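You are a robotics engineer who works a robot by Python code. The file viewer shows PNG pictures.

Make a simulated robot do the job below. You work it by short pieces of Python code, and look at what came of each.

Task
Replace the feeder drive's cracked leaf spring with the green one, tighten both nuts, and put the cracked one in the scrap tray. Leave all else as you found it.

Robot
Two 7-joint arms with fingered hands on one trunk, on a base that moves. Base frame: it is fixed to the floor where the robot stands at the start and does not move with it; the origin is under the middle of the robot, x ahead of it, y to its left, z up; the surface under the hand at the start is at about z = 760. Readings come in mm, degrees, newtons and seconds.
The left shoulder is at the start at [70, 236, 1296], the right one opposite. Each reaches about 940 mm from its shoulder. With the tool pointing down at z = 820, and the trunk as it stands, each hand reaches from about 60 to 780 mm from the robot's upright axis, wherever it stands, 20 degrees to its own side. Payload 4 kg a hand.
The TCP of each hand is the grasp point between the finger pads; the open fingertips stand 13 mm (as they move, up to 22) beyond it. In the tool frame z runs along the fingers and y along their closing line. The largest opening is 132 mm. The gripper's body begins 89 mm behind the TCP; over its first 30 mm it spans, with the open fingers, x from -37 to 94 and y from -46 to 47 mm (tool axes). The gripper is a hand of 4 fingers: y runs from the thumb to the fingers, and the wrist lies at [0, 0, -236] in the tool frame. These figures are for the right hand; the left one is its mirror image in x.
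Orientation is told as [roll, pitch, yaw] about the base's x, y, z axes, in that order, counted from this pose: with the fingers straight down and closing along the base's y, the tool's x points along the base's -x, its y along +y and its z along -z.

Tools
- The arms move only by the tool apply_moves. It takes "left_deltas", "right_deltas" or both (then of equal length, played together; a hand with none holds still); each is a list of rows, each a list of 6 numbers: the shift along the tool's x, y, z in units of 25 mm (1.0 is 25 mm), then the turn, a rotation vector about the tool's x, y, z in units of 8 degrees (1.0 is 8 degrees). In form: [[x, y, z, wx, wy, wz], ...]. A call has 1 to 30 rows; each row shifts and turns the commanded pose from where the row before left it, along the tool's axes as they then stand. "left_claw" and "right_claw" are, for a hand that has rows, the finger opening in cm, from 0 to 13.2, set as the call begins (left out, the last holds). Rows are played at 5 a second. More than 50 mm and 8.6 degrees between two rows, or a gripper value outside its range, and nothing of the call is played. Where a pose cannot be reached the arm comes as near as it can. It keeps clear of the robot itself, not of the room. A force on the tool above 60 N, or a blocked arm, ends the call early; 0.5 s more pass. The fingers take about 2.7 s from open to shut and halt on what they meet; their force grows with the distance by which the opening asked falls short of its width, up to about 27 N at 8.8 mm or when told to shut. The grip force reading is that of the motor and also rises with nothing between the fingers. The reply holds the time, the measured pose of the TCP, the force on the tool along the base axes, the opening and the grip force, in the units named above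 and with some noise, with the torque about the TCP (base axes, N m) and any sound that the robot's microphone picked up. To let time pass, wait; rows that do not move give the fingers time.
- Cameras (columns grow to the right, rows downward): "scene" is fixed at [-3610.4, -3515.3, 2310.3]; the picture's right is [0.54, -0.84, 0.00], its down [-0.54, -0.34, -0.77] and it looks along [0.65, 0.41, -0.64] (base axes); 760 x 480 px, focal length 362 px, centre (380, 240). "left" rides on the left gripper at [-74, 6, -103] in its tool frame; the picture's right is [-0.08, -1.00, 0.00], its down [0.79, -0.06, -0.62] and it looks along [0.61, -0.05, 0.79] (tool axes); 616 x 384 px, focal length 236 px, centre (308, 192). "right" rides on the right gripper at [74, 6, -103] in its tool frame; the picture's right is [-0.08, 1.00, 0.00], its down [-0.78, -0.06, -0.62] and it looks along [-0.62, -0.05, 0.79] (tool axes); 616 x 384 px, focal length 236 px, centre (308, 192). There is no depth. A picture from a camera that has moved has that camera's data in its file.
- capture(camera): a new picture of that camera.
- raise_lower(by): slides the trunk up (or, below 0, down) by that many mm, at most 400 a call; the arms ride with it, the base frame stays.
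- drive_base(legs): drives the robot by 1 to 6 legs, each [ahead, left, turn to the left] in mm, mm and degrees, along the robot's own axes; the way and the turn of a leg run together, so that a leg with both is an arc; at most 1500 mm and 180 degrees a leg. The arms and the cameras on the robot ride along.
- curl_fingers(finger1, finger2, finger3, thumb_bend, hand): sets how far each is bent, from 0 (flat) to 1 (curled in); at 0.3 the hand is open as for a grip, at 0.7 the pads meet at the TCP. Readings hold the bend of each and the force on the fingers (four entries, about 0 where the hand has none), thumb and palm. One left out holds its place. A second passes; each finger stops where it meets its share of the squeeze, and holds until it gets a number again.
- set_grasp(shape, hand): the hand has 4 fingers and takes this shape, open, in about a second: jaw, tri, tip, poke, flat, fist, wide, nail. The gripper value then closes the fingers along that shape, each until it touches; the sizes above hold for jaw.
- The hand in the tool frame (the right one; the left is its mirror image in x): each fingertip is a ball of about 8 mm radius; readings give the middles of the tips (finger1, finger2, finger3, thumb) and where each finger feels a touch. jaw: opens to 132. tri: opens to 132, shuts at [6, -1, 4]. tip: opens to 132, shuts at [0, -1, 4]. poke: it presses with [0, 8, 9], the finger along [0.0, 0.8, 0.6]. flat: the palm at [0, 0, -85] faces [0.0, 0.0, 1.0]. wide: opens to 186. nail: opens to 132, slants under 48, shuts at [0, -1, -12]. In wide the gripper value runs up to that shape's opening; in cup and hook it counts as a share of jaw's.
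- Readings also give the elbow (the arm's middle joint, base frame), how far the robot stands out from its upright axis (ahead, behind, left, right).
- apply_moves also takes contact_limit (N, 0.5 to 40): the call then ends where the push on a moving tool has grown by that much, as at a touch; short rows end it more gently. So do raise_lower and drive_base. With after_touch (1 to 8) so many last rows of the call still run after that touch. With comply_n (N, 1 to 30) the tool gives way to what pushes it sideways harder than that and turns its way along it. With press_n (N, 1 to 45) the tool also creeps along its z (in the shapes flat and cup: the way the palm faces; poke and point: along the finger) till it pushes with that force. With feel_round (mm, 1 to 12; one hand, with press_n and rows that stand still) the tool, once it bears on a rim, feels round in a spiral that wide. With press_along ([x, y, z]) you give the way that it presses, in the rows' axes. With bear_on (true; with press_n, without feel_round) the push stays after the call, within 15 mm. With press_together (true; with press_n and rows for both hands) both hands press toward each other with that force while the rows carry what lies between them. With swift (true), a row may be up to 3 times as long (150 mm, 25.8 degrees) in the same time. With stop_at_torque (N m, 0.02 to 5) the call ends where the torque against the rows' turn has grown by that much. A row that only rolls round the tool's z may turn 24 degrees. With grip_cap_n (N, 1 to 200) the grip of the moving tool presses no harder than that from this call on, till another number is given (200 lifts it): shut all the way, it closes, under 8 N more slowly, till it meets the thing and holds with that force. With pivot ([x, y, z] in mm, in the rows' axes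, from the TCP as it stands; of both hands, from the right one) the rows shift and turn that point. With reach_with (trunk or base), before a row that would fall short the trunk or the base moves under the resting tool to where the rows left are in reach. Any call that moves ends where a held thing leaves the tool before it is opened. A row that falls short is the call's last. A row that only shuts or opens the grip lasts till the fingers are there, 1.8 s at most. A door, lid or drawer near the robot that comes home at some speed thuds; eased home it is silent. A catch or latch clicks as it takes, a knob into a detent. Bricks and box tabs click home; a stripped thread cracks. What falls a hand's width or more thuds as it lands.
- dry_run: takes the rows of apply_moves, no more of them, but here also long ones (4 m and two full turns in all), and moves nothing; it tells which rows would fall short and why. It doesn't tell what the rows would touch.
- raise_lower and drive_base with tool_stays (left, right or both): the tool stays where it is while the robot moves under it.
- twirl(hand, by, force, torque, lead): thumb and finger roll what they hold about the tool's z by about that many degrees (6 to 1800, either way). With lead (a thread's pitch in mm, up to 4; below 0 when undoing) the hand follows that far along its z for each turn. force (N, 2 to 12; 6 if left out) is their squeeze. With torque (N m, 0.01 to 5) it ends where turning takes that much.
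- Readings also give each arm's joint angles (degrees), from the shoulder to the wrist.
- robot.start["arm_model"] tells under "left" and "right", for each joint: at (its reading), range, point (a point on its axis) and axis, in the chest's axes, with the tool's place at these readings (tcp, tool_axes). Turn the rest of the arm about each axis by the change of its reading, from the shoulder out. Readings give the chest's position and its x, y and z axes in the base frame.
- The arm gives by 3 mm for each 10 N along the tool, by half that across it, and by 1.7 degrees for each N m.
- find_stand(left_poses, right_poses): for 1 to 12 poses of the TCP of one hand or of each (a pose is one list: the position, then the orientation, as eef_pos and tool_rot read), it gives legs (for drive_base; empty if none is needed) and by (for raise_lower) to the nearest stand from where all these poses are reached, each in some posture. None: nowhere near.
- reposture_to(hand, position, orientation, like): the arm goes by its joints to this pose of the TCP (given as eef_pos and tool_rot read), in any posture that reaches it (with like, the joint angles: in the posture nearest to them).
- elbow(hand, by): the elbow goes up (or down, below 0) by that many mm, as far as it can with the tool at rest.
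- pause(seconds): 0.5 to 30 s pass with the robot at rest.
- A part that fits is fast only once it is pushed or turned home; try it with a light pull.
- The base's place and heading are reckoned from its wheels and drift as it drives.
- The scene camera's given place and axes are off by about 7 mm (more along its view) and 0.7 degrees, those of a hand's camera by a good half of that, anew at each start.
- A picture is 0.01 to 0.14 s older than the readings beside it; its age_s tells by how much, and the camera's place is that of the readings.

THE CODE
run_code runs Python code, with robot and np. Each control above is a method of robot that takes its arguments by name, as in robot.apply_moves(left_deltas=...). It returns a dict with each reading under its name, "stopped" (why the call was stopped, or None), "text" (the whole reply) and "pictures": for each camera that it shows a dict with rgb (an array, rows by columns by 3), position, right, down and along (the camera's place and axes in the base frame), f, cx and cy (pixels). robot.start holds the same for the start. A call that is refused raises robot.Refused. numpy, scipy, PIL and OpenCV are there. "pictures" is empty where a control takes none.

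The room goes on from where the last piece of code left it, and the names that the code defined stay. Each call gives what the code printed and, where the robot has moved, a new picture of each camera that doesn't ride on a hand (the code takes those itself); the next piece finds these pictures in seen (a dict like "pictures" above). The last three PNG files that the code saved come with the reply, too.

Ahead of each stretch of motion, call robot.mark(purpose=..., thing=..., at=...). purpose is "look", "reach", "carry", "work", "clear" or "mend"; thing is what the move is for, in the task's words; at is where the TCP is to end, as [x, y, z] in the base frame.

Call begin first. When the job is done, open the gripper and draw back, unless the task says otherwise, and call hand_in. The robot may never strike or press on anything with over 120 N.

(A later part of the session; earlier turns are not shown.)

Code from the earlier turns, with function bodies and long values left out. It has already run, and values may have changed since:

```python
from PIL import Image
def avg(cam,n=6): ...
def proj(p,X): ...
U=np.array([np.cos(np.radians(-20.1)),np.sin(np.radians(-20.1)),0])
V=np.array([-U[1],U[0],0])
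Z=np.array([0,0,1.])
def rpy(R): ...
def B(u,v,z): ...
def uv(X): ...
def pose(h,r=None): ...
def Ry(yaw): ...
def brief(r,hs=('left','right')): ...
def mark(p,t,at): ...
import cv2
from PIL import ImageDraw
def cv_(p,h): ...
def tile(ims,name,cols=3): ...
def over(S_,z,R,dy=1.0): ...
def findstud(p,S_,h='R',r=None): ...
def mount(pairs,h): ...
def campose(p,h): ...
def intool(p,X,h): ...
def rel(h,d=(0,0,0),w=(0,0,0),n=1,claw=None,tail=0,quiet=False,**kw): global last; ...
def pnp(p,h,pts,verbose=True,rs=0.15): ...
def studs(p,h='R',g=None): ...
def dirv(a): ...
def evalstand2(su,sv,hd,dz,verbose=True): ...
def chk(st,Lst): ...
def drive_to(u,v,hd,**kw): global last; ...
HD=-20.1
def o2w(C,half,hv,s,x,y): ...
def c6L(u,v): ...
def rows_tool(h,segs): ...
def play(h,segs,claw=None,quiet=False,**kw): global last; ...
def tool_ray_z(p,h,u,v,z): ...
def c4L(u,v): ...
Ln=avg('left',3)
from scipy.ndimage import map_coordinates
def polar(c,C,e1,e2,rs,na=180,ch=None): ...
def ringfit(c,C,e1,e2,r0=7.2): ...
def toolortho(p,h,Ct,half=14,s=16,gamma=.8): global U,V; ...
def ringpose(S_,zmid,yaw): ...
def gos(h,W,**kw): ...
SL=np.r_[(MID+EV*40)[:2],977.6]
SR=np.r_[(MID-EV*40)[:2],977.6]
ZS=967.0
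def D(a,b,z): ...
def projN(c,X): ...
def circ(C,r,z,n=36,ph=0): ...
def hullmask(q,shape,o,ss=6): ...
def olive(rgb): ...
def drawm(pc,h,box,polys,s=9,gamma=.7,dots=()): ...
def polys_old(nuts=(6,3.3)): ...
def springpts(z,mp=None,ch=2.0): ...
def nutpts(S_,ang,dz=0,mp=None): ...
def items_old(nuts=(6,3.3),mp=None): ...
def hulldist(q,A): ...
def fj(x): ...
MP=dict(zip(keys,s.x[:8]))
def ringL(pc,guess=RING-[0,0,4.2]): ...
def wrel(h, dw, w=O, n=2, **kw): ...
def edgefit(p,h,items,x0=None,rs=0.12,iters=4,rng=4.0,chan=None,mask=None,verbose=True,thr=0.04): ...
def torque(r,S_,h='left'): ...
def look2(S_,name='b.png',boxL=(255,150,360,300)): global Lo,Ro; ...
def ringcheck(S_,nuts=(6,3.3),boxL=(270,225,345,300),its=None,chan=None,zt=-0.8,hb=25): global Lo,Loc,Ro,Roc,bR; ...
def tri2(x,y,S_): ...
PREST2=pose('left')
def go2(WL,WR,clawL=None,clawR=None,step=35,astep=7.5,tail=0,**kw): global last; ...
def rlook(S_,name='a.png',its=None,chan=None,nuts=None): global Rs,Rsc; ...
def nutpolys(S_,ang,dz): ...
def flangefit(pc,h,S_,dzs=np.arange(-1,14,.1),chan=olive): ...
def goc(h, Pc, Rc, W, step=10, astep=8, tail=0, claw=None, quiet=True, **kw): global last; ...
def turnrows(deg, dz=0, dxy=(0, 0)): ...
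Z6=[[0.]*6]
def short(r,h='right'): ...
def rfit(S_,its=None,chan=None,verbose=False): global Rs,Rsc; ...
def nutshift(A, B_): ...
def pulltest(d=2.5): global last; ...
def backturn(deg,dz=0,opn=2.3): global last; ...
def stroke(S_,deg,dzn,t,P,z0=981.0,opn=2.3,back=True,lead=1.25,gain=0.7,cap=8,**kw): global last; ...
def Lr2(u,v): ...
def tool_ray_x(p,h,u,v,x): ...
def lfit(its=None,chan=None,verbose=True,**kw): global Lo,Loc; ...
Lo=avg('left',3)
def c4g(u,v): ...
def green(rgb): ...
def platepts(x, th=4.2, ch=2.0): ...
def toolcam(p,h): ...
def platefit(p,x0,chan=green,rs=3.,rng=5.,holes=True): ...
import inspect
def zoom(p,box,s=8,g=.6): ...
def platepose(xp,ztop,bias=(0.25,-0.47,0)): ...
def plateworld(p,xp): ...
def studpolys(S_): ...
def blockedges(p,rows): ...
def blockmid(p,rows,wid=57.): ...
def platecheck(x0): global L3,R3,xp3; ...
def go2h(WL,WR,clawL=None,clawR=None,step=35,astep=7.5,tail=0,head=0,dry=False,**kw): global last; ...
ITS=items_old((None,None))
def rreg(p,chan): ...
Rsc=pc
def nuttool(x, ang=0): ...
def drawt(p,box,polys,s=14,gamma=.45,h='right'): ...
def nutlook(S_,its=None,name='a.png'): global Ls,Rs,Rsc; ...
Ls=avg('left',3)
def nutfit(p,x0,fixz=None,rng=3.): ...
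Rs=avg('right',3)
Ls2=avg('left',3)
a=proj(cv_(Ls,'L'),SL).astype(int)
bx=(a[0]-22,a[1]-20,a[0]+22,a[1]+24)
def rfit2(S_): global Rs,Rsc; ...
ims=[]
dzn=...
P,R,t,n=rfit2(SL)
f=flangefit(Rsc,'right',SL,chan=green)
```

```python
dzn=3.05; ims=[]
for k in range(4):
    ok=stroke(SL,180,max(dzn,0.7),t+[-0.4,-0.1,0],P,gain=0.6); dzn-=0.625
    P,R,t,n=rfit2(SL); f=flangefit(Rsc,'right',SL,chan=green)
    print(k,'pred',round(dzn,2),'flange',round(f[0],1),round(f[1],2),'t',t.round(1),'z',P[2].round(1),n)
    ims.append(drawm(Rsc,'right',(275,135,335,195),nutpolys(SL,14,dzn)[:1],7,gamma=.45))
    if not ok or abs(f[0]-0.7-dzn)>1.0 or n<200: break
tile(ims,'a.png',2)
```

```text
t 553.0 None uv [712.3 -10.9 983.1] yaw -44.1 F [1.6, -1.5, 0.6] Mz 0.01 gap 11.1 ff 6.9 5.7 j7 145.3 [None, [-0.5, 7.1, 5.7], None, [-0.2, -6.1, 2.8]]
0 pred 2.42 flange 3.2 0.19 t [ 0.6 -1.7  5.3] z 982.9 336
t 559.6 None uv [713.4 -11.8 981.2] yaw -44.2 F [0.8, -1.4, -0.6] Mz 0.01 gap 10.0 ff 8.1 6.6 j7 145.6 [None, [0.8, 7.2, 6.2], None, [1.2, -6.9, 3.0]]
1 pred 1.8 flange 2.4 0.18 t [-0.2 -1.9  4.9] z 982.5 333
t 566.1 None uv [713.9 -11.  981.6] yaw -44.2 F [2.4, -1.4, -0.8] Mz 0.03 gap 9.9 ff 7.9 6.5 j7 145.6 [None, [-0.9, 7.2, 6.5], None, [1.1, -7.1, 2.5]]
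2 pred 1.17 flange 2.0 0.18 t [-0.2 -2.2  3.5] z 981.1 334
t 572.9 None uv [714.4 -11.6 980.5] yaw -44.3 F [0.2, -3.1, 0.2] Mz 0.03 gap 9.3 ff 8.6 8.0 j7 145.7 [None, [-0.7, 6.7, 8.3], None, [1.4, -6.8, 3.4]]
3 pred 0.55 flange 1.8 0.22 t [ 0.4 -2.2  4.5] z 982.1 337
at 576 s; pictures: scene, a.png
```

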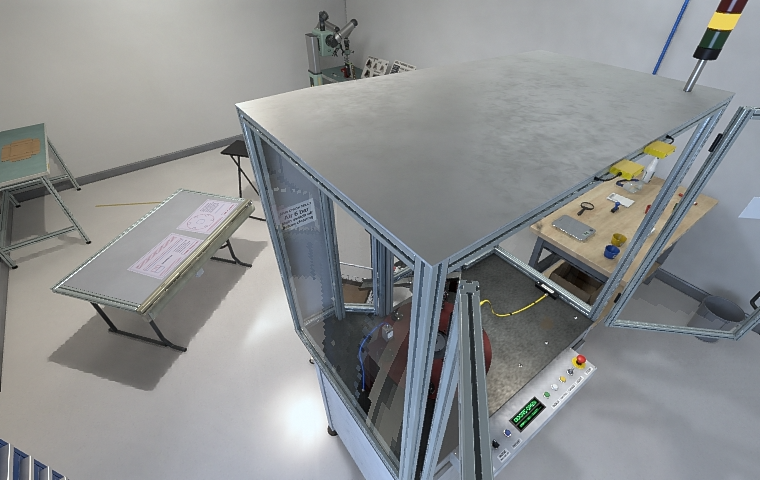

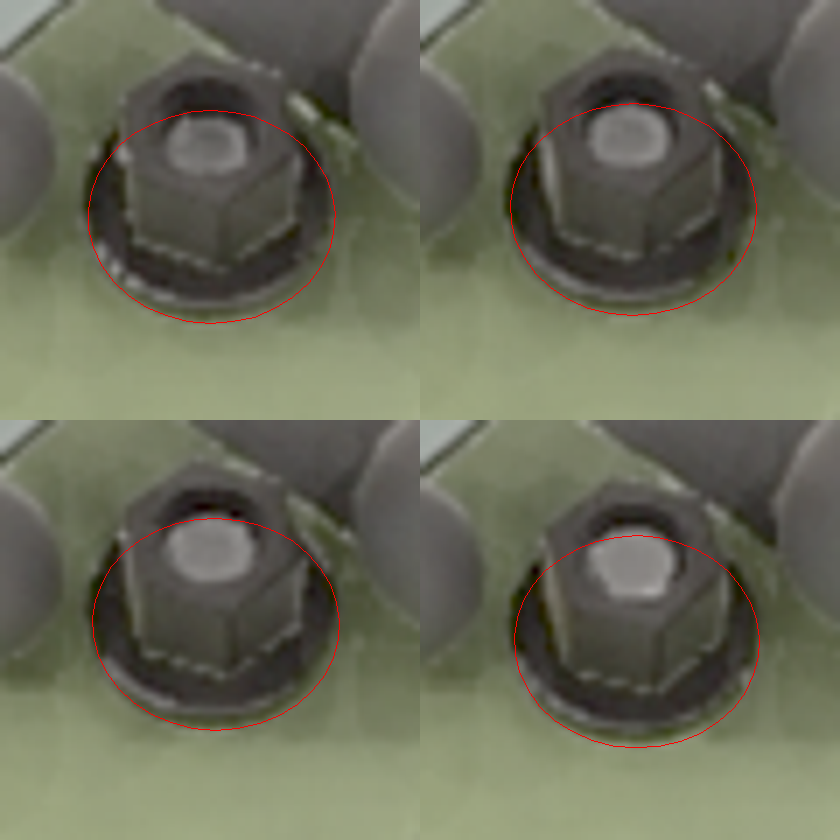

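```python
c=np.array([t[0]-0.4+0.6,t[1]-0.1+1.5,P[2]-981.5]); c[np.abs(c)<0.9]=0; c*=0.6
first=[[float(x) for x in np.r_[c/25,0,0,0]]] if np.abs(c).max()>0 else []
last=robot.apply_moves(right_deltas=first+Z6*2,right_claw=0.3,grip_cap_n=8); short(last); Ra=avg('right',2)
rows=[[0,0,0,0,0,1.0]]+[[0,0,0.03/25,0,0,14.3/8]]*12
last=robot.apply_moves(right_deltas=rows,stop_at_torque=0.05); short(last)
P,R,t,n=rfit2(SL); f=flangefit(Rsc,'right',SL,chan=green); print(f,t,n)
tile([zoom(q,(275,135,335,195),10,.45).rotate(180) for q in (Ra,Rs)],'a.png',2)
```

```text
t 578.0 None uv [713.3 -11.2 983.5] yaw 136.1 F [-0.1, -0.4, 0.0] Mz -0.01 gap 10.4 ff 6.6 6.1 j7 -28.7 [None, [-1.3, 7.9, 4.9], None, [0.8, -6.6, 3.5]]
t 581.1 None uv [711.3  -8.4 981.9] yaw -43.7 F [-2.6, 5.8, 0.1] Mz 0.06 gap 9.9 ff 8.3 5.6 j7 145.6 [None, [-3.1, 7.2, 5.1], None, [-1.9, -6.5, 2.7]]
(np.float64(0.5999999999999996), np.float64(0.11643275036870578)) [-4.95 -1.43  4.18] 160
at 581 s; pictures: scene, a.png
```

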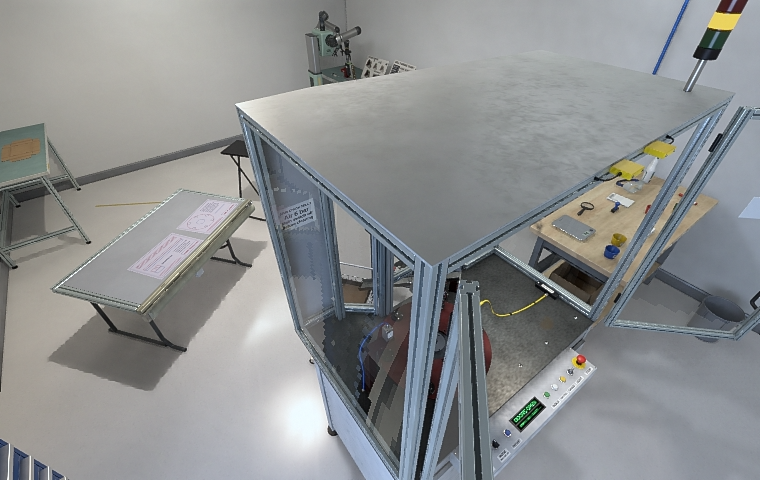

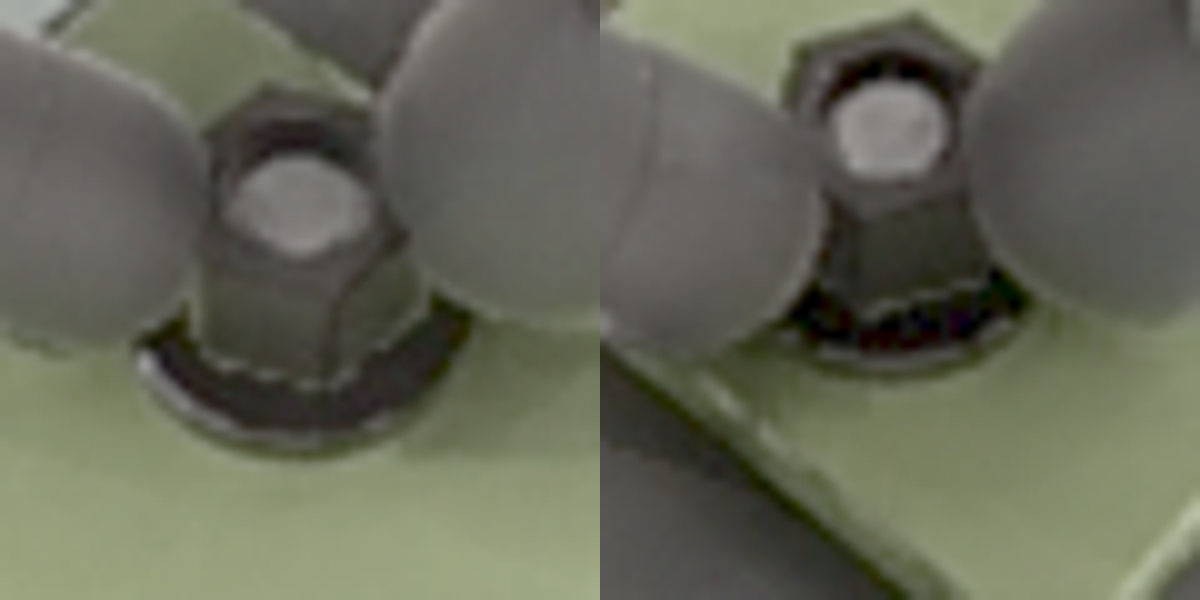

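```python
P,R=pose('right')
mark('clear','left nut',P+Z*20)
last=robot.apply_moves(right_deltas=Z6+[[0,0,-8/25,0,0,0],[0,0,-12/25,0,0,0]],right_claw=4.0); short(last)
P,R,t,n=rfit2(SL); print(uv(P),t,n); RhL=Rsc
Image.fromarray(Rs['rgb']).resize((1232,768),Image.BICUBIC).save('b.png')
def hexfit(pc,h,S_,a0s=np.arange(0,60,1.),dz=0):
    c=cv_(pc,h[0].upper()); g=cv2.GaussianBlur((pc['rgb'].astype(float).mean(2)/255)**.5,(0,0),.5); gy,gx=np.gradient(g); best=[]
    def score(a,dx,dy):
        Sx=S_+U*dx+V*dy; top=circ(Sx,7.35,ZS+12+dz,6,a); bot=circ(Sx,7.5,ZS+MP['fl']+dz,6,a); s=0
        cam=c['position']; segs=[(top[i],top[(i+1)%6]) for i in range(6)]
        for i in range(6):
            m=(bot[i]+bot[(i+1)%6])/2; nr=m-Sx; nr[2]=0
            if nr@(cam-m)>0: segs.append((bot[i],bot[(i+1)%6]))
            nr=bot[i]-Sx; nr[2]=0
            if nr@(cam-bot[i])>0: segs.append((bot[i],top[i]))
        for A,B_ in segs:
            q=projN(c,A+(B_-A)*np.linspace(.12,.88,8)[:,None]); d=q[-1]-q[0]; d/=np.linalg.norm(d)
            v=map_coordinates(gx,[q[:,1]-.5,q[:,0]-.5],order=1)*d[1]-map_coordinates(gy,[q[:,1]-.5,q[:,0]-.5],order=1)*d[0]
            s+=np.sqrt(abs(v.mean()))
        return s
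    for a in a0s[::2]:
        for dx in (-1,-.5,0,.5,1):
            for dy in (-1,-.5,0,.5,1): best.append((score(a,dx,dy),a,dx,dy))
    best.sort(reverse=True)
    from scipy.optimize import minimize
    r=minimize(lambda y:-score(y[0]*5,y[1],y[2]),[best[0][1]/5,best[0][2],best[0][3]],method='Nelder-Mead',options=dict(initial_simplex=np.array([best[0][1]/5,best[0][2],best[0][3]])+np.r_[np.zeros((1,3)),np.eye(3)*.3]))
    return r.x[0]*5,r.x[1],r.x[2]
ims=[]
for S_ in (SL,SR):
    a,dx,dy=hexfit(RhL,'right',S_); print(a,dx,dy); q=proj(cv_(RhL,'R'),S_-Z*4).astype(int); bx=(q[0]-25,q[1]-25,q[0]+25,q[1]+25)
    ims+=[drawm(RhL,'right',bx,nutpolys(S_+U*dx+V*dy,a,0),12,gamma=.45),drawm(RhL,'right',bx,[],12,gamma=.45)]
tile(ims,'a.png',2)
```

```text
t 584.1 None uv [ 711.6  -11.3 1002.6] yaw -43.9 F [0.4, 0.0, -0.4] Mz -0.01 gap 40.2 ff 0.0 0.1 j7 145.9 None
[ 711.42  -10.55 1002.33] [-3.2  -0.26 24.73] 176
58.14084043133123 0.49070245300738496 0.11267439681510828
47.24774220344124 0.3249876150600544 -0.3315197604314546
at 584 s; pictures: scene, b.png, a.png
```

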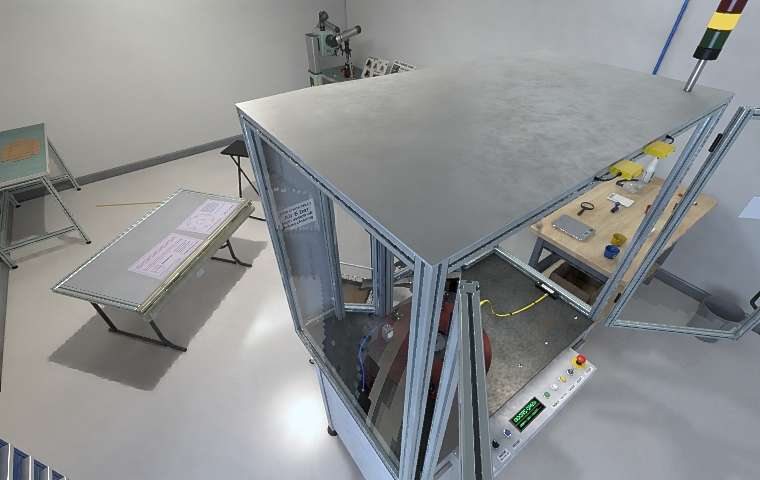

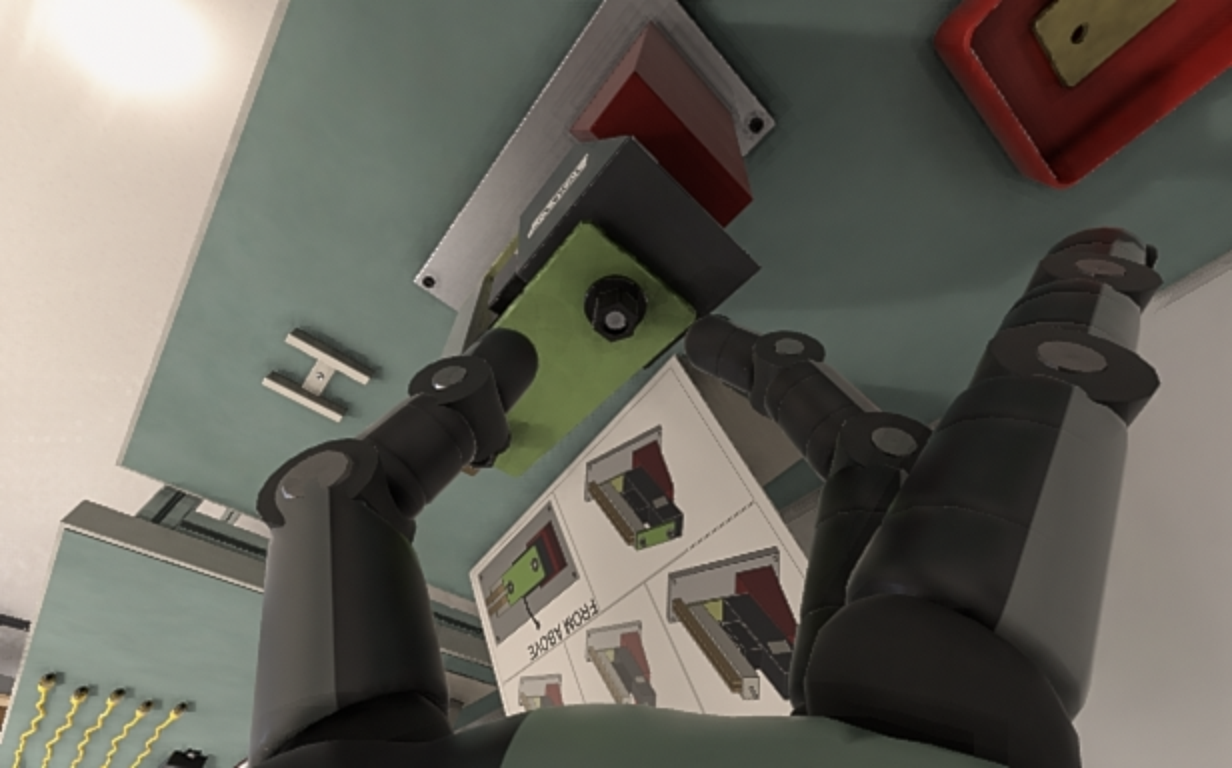

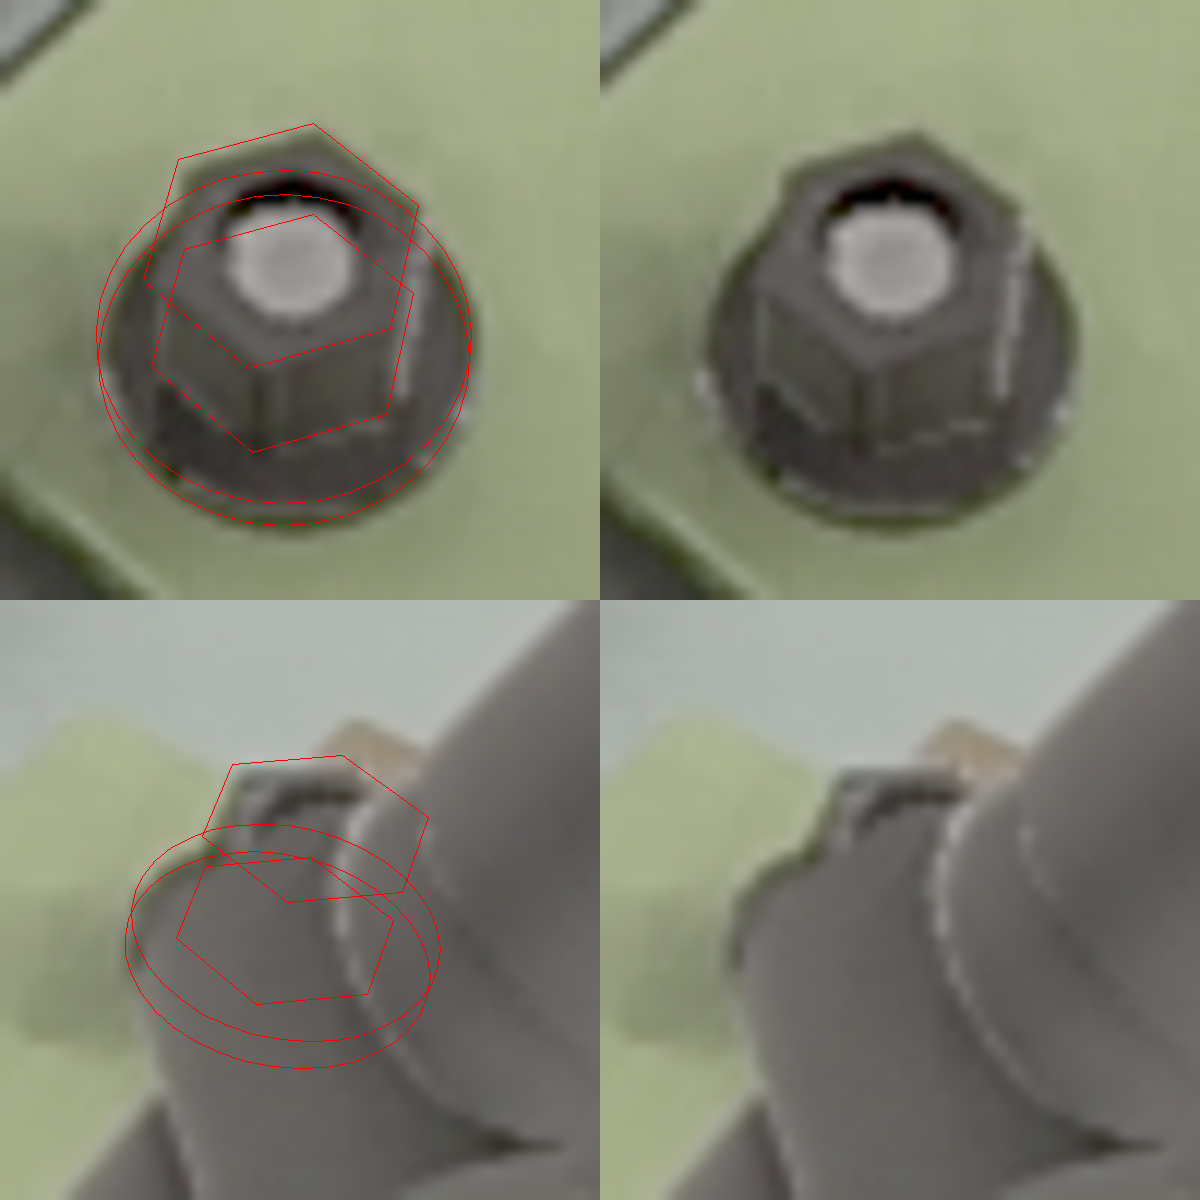

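```python
print(PREST2, type(PREST2))
pc,S=edgefit(Ra,'right',ITS,x0=np.r_[campose(Ra,'right')[1]@[0.7,2.2,0]+[-0.3,-0.6,0],0,0,0],chan=green,rs=.1,rng=6.); RhR=pc
hR=hexfit(pc,'right',SR); print(hR)
q=proj(cv_(pc,'R'),SR-Z*4).astype(int); bx=(q[0]-35,max(0,q[1]-35),q[0]+35,q[1]+35)
tile([drawm(pc,'right',bx,nutpolys(SR+U*hR[1]+V*hR[2],hR[0],0),9,gamma=.45),drawm(pc,'right',bx,[],9,gamma=.45)],'a.png',2)
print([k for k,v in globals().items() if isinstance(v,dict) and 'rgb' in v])
```

```text
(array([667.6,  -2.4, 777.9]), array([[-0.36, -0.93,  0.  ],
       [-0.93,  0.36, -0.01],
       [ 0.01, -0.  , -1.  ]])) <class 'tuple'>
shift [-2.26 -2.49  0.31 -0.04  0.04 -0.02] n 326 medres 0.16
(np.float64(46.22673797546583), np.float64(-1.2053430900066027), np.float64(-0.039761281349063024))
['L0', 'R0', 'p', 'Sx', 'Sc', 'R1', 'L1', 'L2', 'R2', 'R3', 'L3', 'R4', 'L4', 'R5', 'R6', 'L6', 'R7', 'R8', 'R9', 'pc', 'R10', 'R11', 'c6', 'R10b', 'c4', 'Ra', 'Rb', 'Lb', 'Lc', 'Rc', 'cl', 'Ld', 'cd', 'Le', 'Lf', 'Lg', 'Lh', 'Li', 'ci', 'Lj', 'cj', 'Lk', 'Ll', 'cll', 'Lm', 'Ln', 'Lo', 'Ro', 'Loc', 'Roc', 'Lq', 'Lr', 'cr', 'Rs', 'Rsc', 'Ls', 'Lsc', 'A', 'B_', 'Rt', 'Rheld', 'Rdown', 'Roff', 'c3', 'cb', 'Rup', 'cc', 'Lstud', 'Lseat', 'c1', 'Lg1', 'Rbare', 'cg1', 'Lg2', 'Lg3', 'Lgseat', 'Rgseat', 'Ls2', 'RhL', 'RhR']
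at 584 s; pictures: a.png
```

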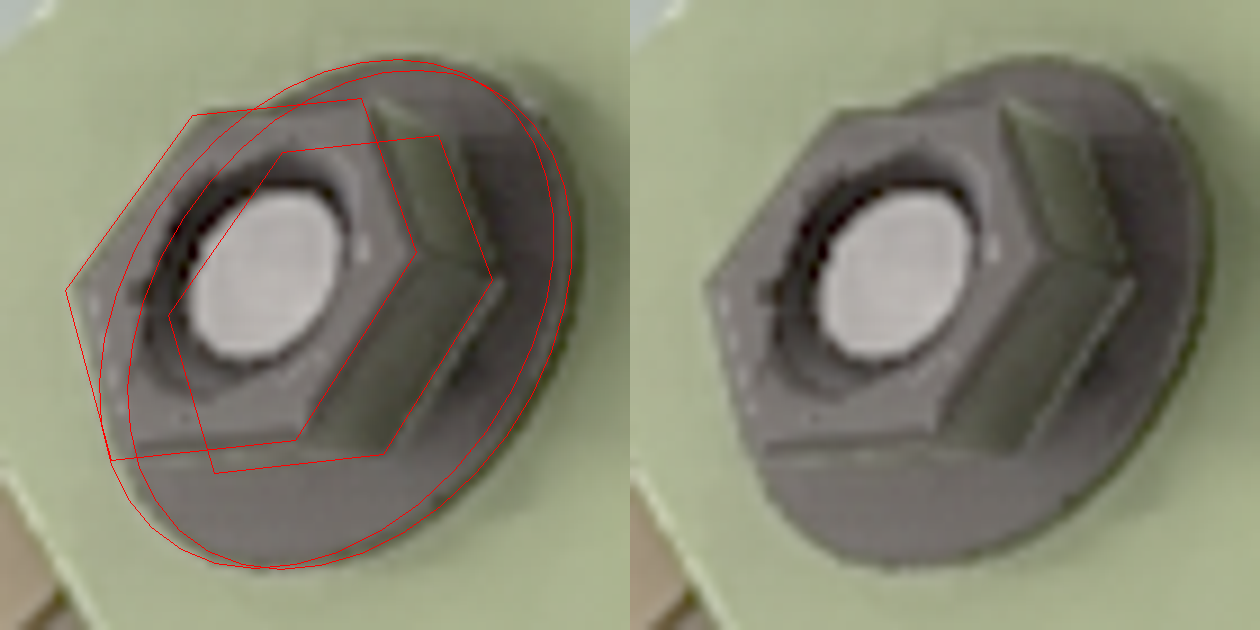

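```python
PG,RG=PREST2
mark('reach','13 mm spanner',PG)
last=robot.set_grasp(shape='jaw',hand='left')
PR,RR=pose('right')
WL=[(B(714,220,960),RG),(B(682,226,880),RG),(B(640,227,825),RG),(PG+Z*24,RG)]
WR=[(PR+Z*20-V*10,Ry(-36)),(B(706,-110,1032),Ry(15)),(B(698,-210,1030),Ry(65)),(B(694,-261,1028),Ry(89))]
r=go2h(WL,WR,clawL=2.8,clawR=4.0,tail=2,astep=8,grip_cap_n=200)
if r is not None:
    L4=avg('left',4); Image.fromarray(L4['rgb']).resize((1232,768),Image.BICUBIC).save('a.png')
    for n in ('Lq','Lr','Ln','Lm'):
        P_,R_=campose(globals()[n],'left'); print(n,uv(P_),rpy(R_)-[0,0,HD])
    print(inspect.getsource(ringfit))
```

```text
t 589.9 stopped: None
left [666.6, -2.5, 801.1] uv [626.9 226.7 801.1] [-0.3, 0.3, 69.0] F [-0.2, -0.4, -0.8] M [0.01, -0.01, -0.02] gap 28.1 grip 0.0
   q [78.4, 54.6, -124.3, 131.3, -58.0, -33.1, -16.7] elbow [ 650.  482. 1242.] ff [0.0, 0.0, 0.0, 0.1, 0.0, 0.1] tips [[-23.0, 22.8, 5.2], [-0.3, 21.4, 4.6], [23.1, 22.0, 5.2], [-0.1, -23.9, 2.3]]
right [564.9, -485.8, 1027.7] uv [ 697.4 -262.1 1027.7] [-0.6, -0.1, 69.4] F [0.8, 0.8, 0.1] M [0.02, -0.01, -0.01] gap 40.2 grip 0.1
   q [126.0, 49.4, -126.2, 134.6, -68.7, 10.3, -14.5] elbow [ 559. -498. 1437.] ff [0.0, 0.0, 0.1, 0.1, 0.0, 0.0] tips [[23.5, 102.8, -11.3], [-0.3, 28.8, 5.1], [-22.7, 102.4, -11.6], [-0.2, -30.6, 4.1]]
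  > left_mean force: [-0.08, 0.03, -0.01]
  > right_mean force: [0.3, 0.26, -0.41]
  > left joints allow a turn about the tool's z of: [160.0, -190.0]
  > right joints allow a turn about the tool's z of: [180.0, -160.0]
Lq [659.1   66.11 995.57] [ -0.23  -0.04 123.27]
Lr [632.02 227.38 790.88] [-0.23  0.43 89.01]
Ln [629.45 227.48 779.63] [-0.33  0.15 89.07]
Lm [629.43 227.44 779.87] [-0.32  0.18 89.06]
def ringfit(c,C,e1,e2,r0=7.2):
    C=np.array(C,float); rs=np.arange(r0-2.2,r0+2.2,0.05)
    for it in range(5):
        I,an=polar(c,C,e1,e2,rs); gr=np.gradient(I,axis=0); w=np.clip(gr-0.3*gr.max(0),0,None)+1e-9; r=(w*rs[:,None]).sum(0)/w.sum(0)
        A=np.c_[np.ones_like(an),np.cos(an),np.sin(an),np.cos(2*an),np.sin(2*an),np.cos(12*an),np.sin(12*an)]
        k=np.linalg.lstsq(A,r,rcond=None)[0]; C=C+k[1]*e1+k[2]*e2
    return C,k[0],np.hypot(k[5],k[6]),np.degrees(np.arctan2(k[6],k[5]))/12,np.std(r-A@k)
at 590 s; pictures: scene, a.png
```

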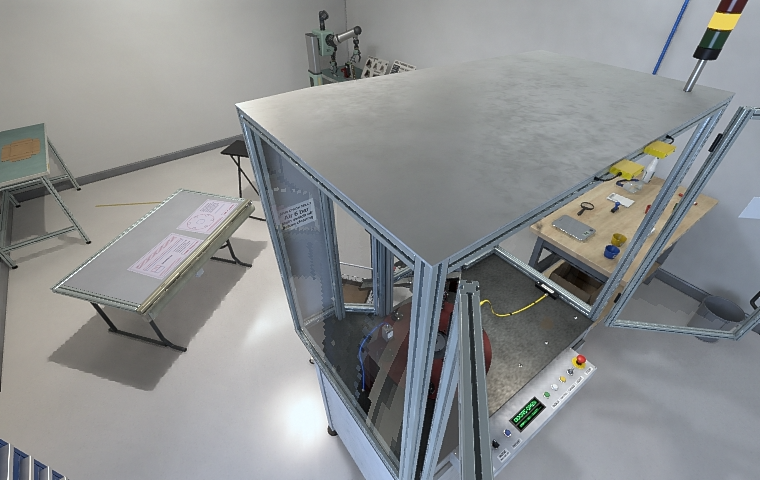

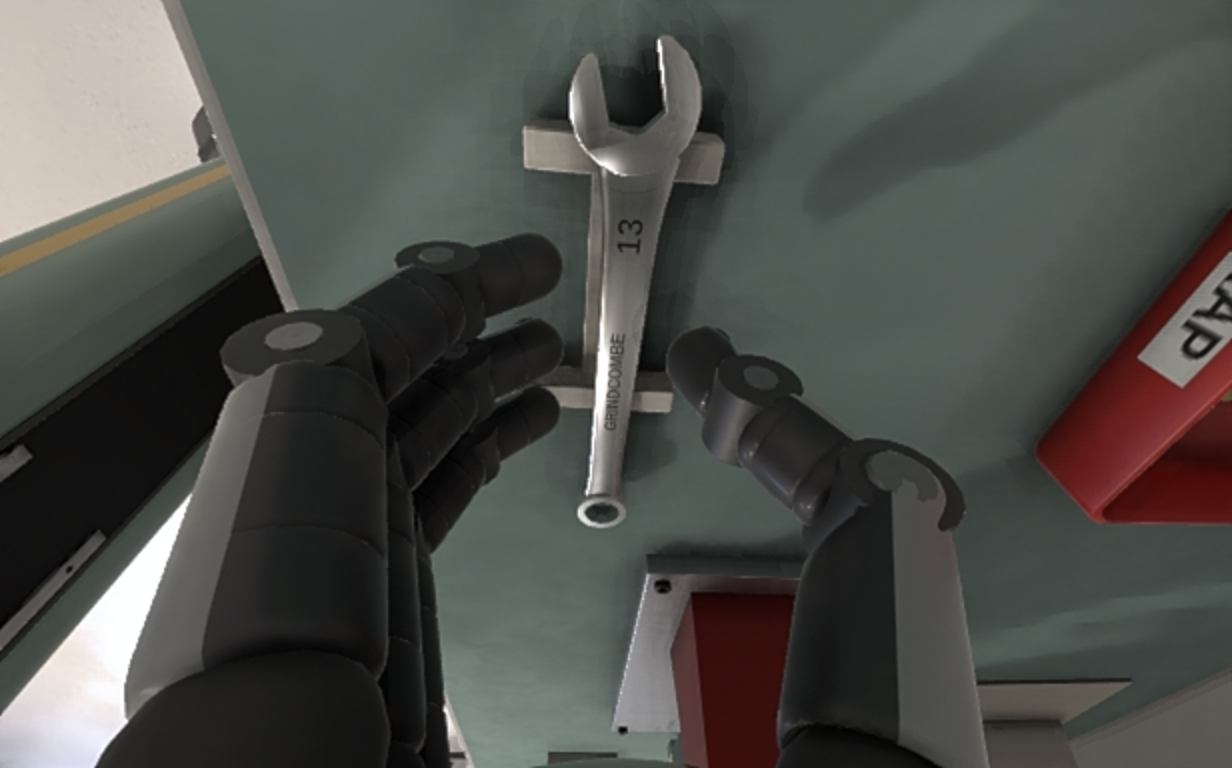

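```python
def topview(p,z,x=(-60,115),y=(-32,32),s=6):
    c=toolcam(p,'left'); xs=np.arange(x[0],x[1],1/s); ys=np.arange(y[0],y[1],1/s); X,Y=np.meshgrid(xs,ys)
    q=projN(c,np.c_[X.ravel(),Y.ravel(),np.full(X.size,z)]).astype(np.float32)-.5
    im=cv2.remap(p['rgb'],q[:,0].reshape(X.shape),q[:,1].reshape(X.shape),cv2.INTER_CUBIC); im=Image.fromarray((255*(im/255.)**.7).astype(np.uint8)); d=ImageDraw.Draw(im)
    for xx in range(-60,115,20): d.line([((xx-x[0])*s,0),((xx-x[0])*s,im.height)],fill=(255,0,0) if xx else (255,255,0))
    d.line([(0,(-2-y[0])*s),(im.width,(-2-y[0])*s)],fill=(255,0,0)); return im
dz=campose(L4,'left')[0][2]-campose(Ln,'left')[0][2]; print(dz,uv(campose(L4,'left')[0]),rpy(campose(L4,'left')[1]))
tile([topview(Ln,0.5),topview(L4,0.5+dz),topview(Lo,0.5)],'a.png',1)
for p,z in ((Ln,-0.7),(L4,-0.7+dz)):
    c,q,rt=ringL(p,np.array([97.5,-2,z])); print(rt)
```

```text
20.95950187042581 [628.4  226.68 800.59] [-0.19  0.36 69.04]
[95.47 -1.65 -0.7 ]
[96.2  -1.89 20.26]
at 590 s; pictures: a.png
```

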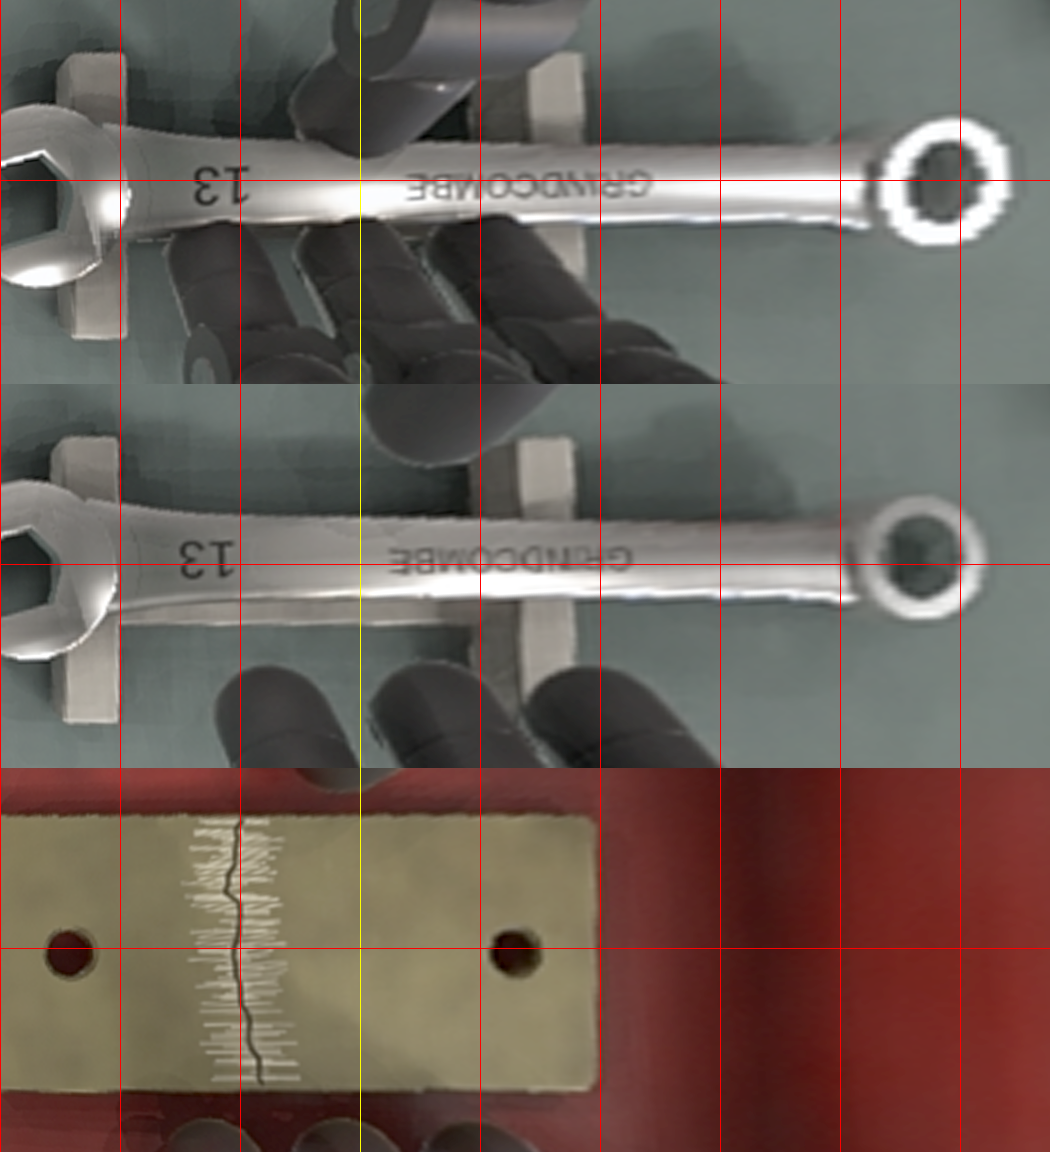

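```python
d=np.array([-2.0,-1.2,21.2]); P,R=pose('left'); mark('reach','13 mm spanner',P+R@d)
rows=[[float(x) for x in np.r_[d[:2]*a/25,d[2]*b/25,0,0,0]] for a,b in ((.4,.25),(.4,.3),(.2,.25),(0,.13),(0,.07))]+Z6*2
last=robot.apply_moves(left_deltas=rows); brief(last,('left',))
L5=avg('left',4); print(uv(campose(L5,'left')[0]))
tile([topview(Ln,0.5),topview(L5,0.5)],'a.png',1)
```

```text
t 592.2 stopped: None
left [669.4, -1.7, 780.1] uv [629.2 228.4 780.1] [-0.3, 0.3, 69.0] F [0.3, 0.1, 0.7] M [-0.05, -0.04, 0.02] gap 28.1 grip 0.0
   q [76.7, 54.7, -124.4, 129.3, -55.9, -33.7, -19.4] elbow [ 650.  484. 1228.] ff [0.0, 0.0, 0.0, 0.1, 0.0, 0.1] tips [[-23.0, 22.8, 5.2], [-0.3, 21.4, 4.6], [23.1, 22.0, 5.2], [-0.1, -23.9, 2.3]]
  > left_mean force: [-0.01, -0.16, -0.06]
  > right_mean force: [0.03, 0.11, -0.04]
  > left joints allow a turn about the tool's z of: [150.0, -190.0]
[628.61 228.4  782.25]
at 592 s; pictures: scene, a.png
```

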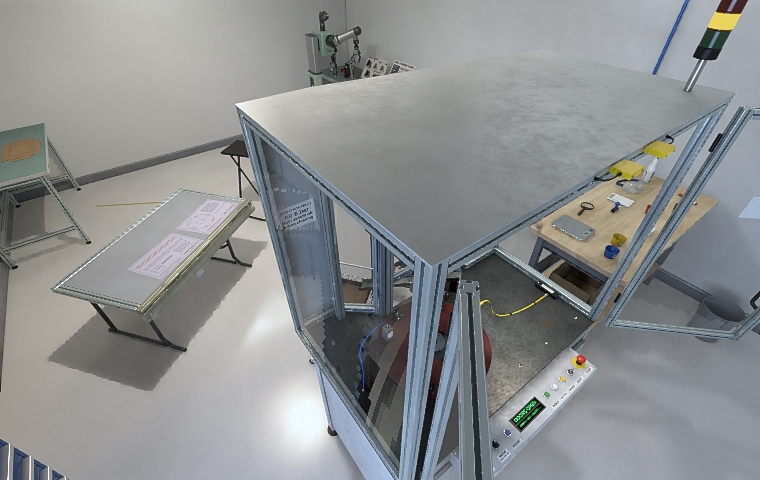

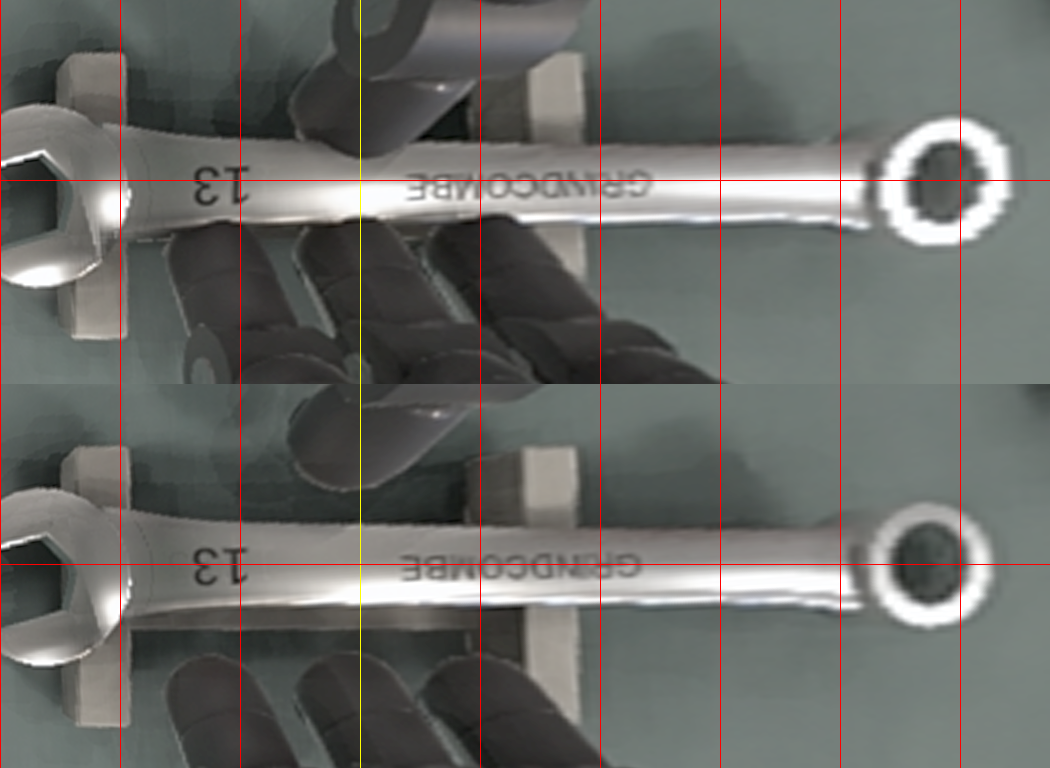

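```python
last=robot.apply_moves(left_deltas=[[0,0,2.2/25,0,0,0]]); short(last,'left')
L5=avg('left',4); print(uv(campose(L5,'left')[0]))
tile([topview(Ln,0.5),topview(L5,0.5)],'a.png',1)
```

```text
t 592.9 None uv [629.5 228.6 778.1] yaw 89.1 F [0.5, -0.1, 0.4] Mz -0.01 gap 28.1 ff 0.1 0.1 j7 -19.8 None
[628.95 229.15 778.97]
at 593 s; pictures: scene, a.png
```

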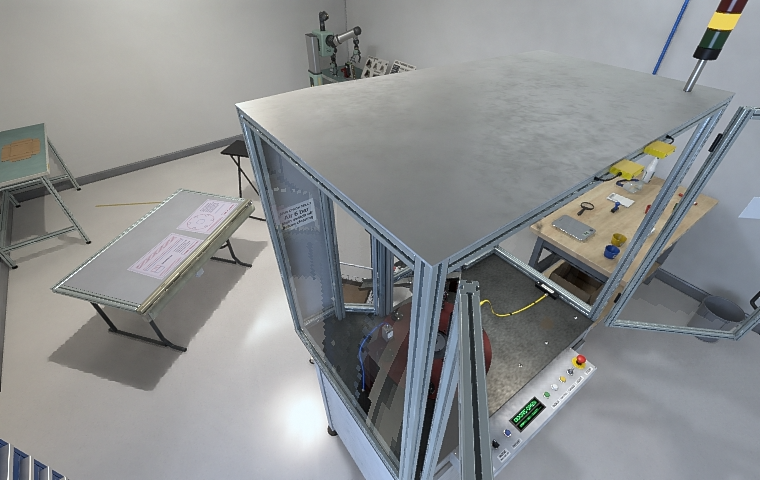

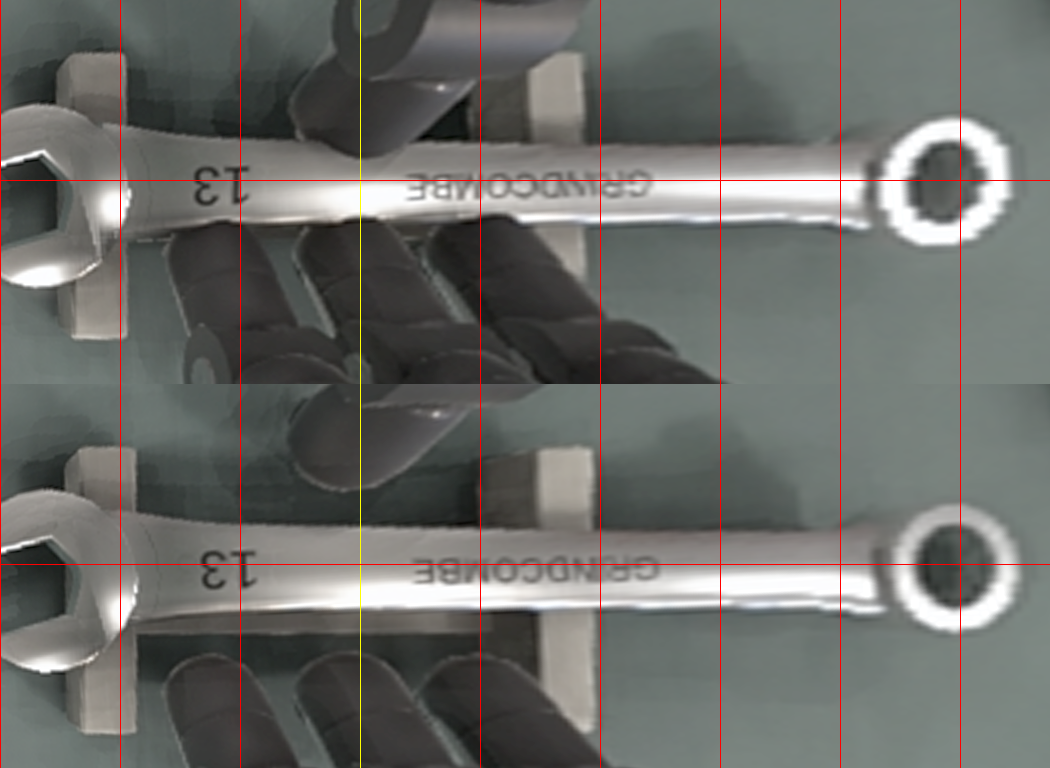

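```python
last=robot.apply_moves(left_deltas=Z6*4,left_claw=0.0,grip_cap_n=200); brief(last,('left',))
L5=avg('left',3)
if last['left_finger_gap']>7 and min(last['left_finger forces'][:3])>2:
    P,R=pose('left'); mark('carry','13 mm spanner',P+Z*25)
    last=robot.apply_moves(left_deltas=[[0,0,-5/25,0,0,0],[0,0,-9/25,0,0,0],[0,0,-11/25,0,0,0]]); brief(last,('left',))
L6=avg('left',4)
tile([topview(Ln,0.5),topview(L5,0.5),topview(L6,0.5)],'a.png',1)
c,q,rt=ringL(L6,np.array([98.5,-2,-0.7])); print(rt)
```

```text
t 594.7 stopped: None
left [669.7, -1.5, 778.1] uv [629.4 228.7 778.1] [-0.3, 0.3, 69.0] F [0.9, -0.5, 0.2] M [0.0, -0.01, -0.03] gap 9.0 grip 26.6
   q [76.4, 54.7, -124.5, 128.9, -55.5, -33.7, -19.9] elbow [ 647.  484. 1230.] ff [8.5, 8.2, 8.8, 0.0, 25.7, 0.1] tips [[-23.5, 10.8, 5.1], [-0.5, 9.9, 5.7], [22.8, 9.5, 4.2], [0.1, -15.1, 3.1]]
  > left_mean force: [-0.28, 0.1, 0.14]
  > left_touch: [[-22.9, 6.5, 5.0], [-0.3, 5.8, 4.8], [23.2, 4.6, 4.4], [0.0, -8.8, 3.5]]
  > right_mean force: [0.11, -0.01, -0.12]
  > left joints allow a turn about the tool's z of: [150.0, -190.0]
t 595.8 stopped: None
left [670.3, -0.3, 802.2] uv [629.6 230.1 802.2] [-0.3, 0.3, 69.0] F [-0.6, -0.6, -0.8] M [0.04, -0.01, 0.0] gap 9.0 grip 27.0
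   q [79.4, 56.0, -123.3, 132.5, -59.7, -32.2, -16.4] elbow [ 652.  488. 1242.] ff [8.7, 8.2, 9.0, 0.1, 26.1, 0.0] tips [[-23.5, 10.8, 5.1], [-0.5, 9.9, 5.7], [22.8, 9.5, 4.2], [0.1, -15.1, 3.1]]
  > left_touch: [[-24.3, 5.5, 4.7], [-0.4, 5.2, 4.6], [22.8, 4.1, 4.7], [0.4, -9.8, 3.6]]
  > left joints allow a turn about the tool's z of: [160.0, -190.0]
[94.49 -3.49 -0.7 ]
at 596 s; pictures: scene, a.png
```

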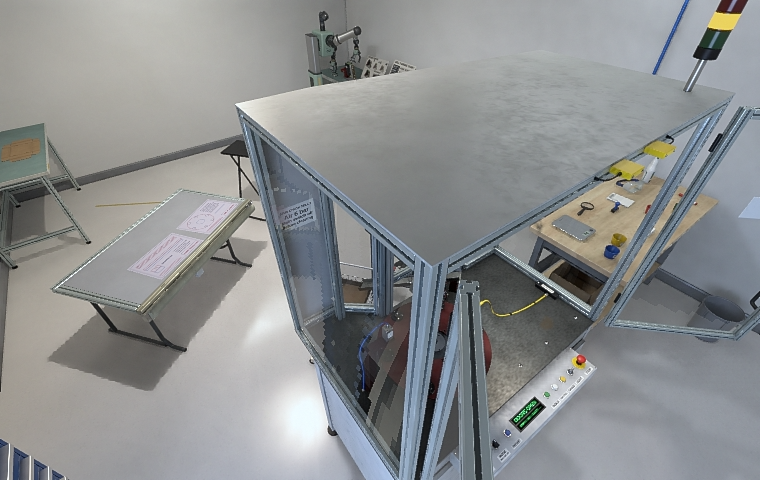

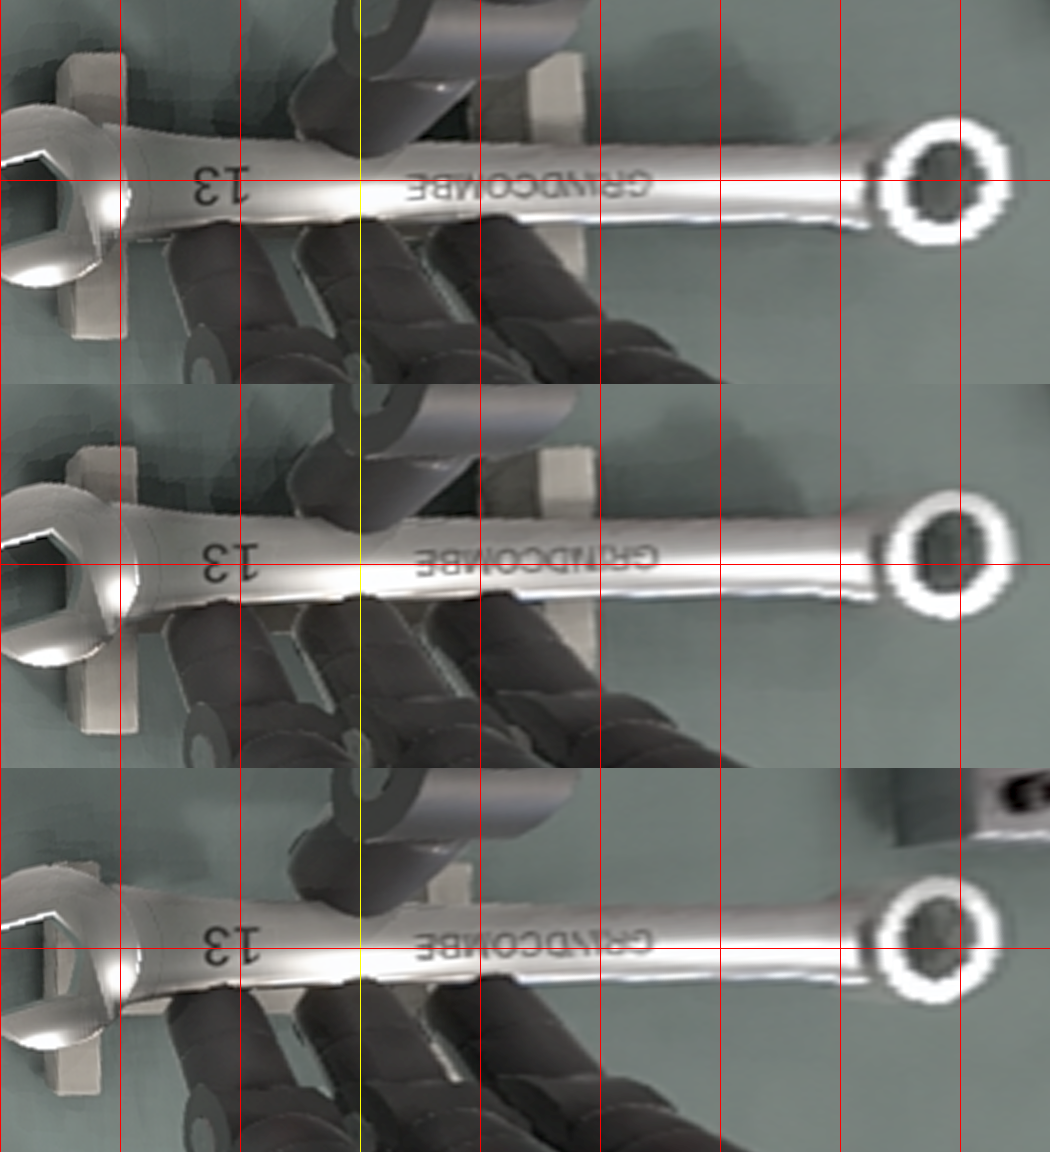

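```python
MPold=dict(MP); MP['a']+=0.35; MP['b']-=0.2; MP['rot']+=0.5
RING=np.array([98.2,-3.1,4.6]); NUTS=[58.5,45.5]
PT,RT=ringpose(SL,989.5,118.0); print(uv(PT))
W=[(B(652,228,842),Ry(89)),(B(688,222,900),Ry(92)),(B(705,170,988),Ry(102)),(B(678,100,1002),Ry(115)),(PT,RT)]
mark('carry','13 mm spanner',PT)
r=gos('left',W,step=30,tail=2)
if r is not None:
    X,qL=ringcheck(SL,nuts=tuple(NUTS),chan=green,zt=0.3)
    Image.fromarray(Lo['rgb']).resize((1232,768),Image.BICUBIC).save('b.png')
```

```text
[664.7   72.28 994.1 ]
t 599.2 stopped: None
left [649.2, -161.8, 995.0] uv [665.3  71.2 995. ] [-0.1, 0.0, 97.9] F [0.2, -0.7, -1.0] M [0.01, 0.02, 0.02] gap 9.0 grip 26.9
   q [112.2, 24.7, -110.6, 138.3, -67.9, 5.3, 54.0] elbow [ 732.  326. 1414.] ff [8.7, 7.6, 9.7, 0.0, 26.0, 0.1] tips [[-23.5, 10.8, 5.1], [-0.5, 9.9, 5.7], [22.9, 8.9, 5.1], [0.1, -15.1, 3.1]]
  > left_mean force: [-0.24, -0.32, -0.47]
  > left_touch: [[-24.9, 6.3, 4.4], [0.4, 4.9, 4.9], [22.8, 4.8, 4.9], [-0.4, -9.1, 4.1]]
  > right_mean force: [-0.56, 0.26, -0.38]
  > left joints allow a turn about the tool's z of: [220.0, -120.0]
shift [-0.81 -2.34  0.26 -0.01  0.   -0.02] n 178 medres 0.26
shift [ 0.03 -0.01 -0.86 -0.03  0.01  0.01] n 168 medres 0.26
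ring in tool [97.69 -4.49  1.1 ] ring top by left cam minus stud [-0.83 -0.39 18.34] yaw 117.97167689255988
at 599 s; pictures: scene, a.png, b.png
```

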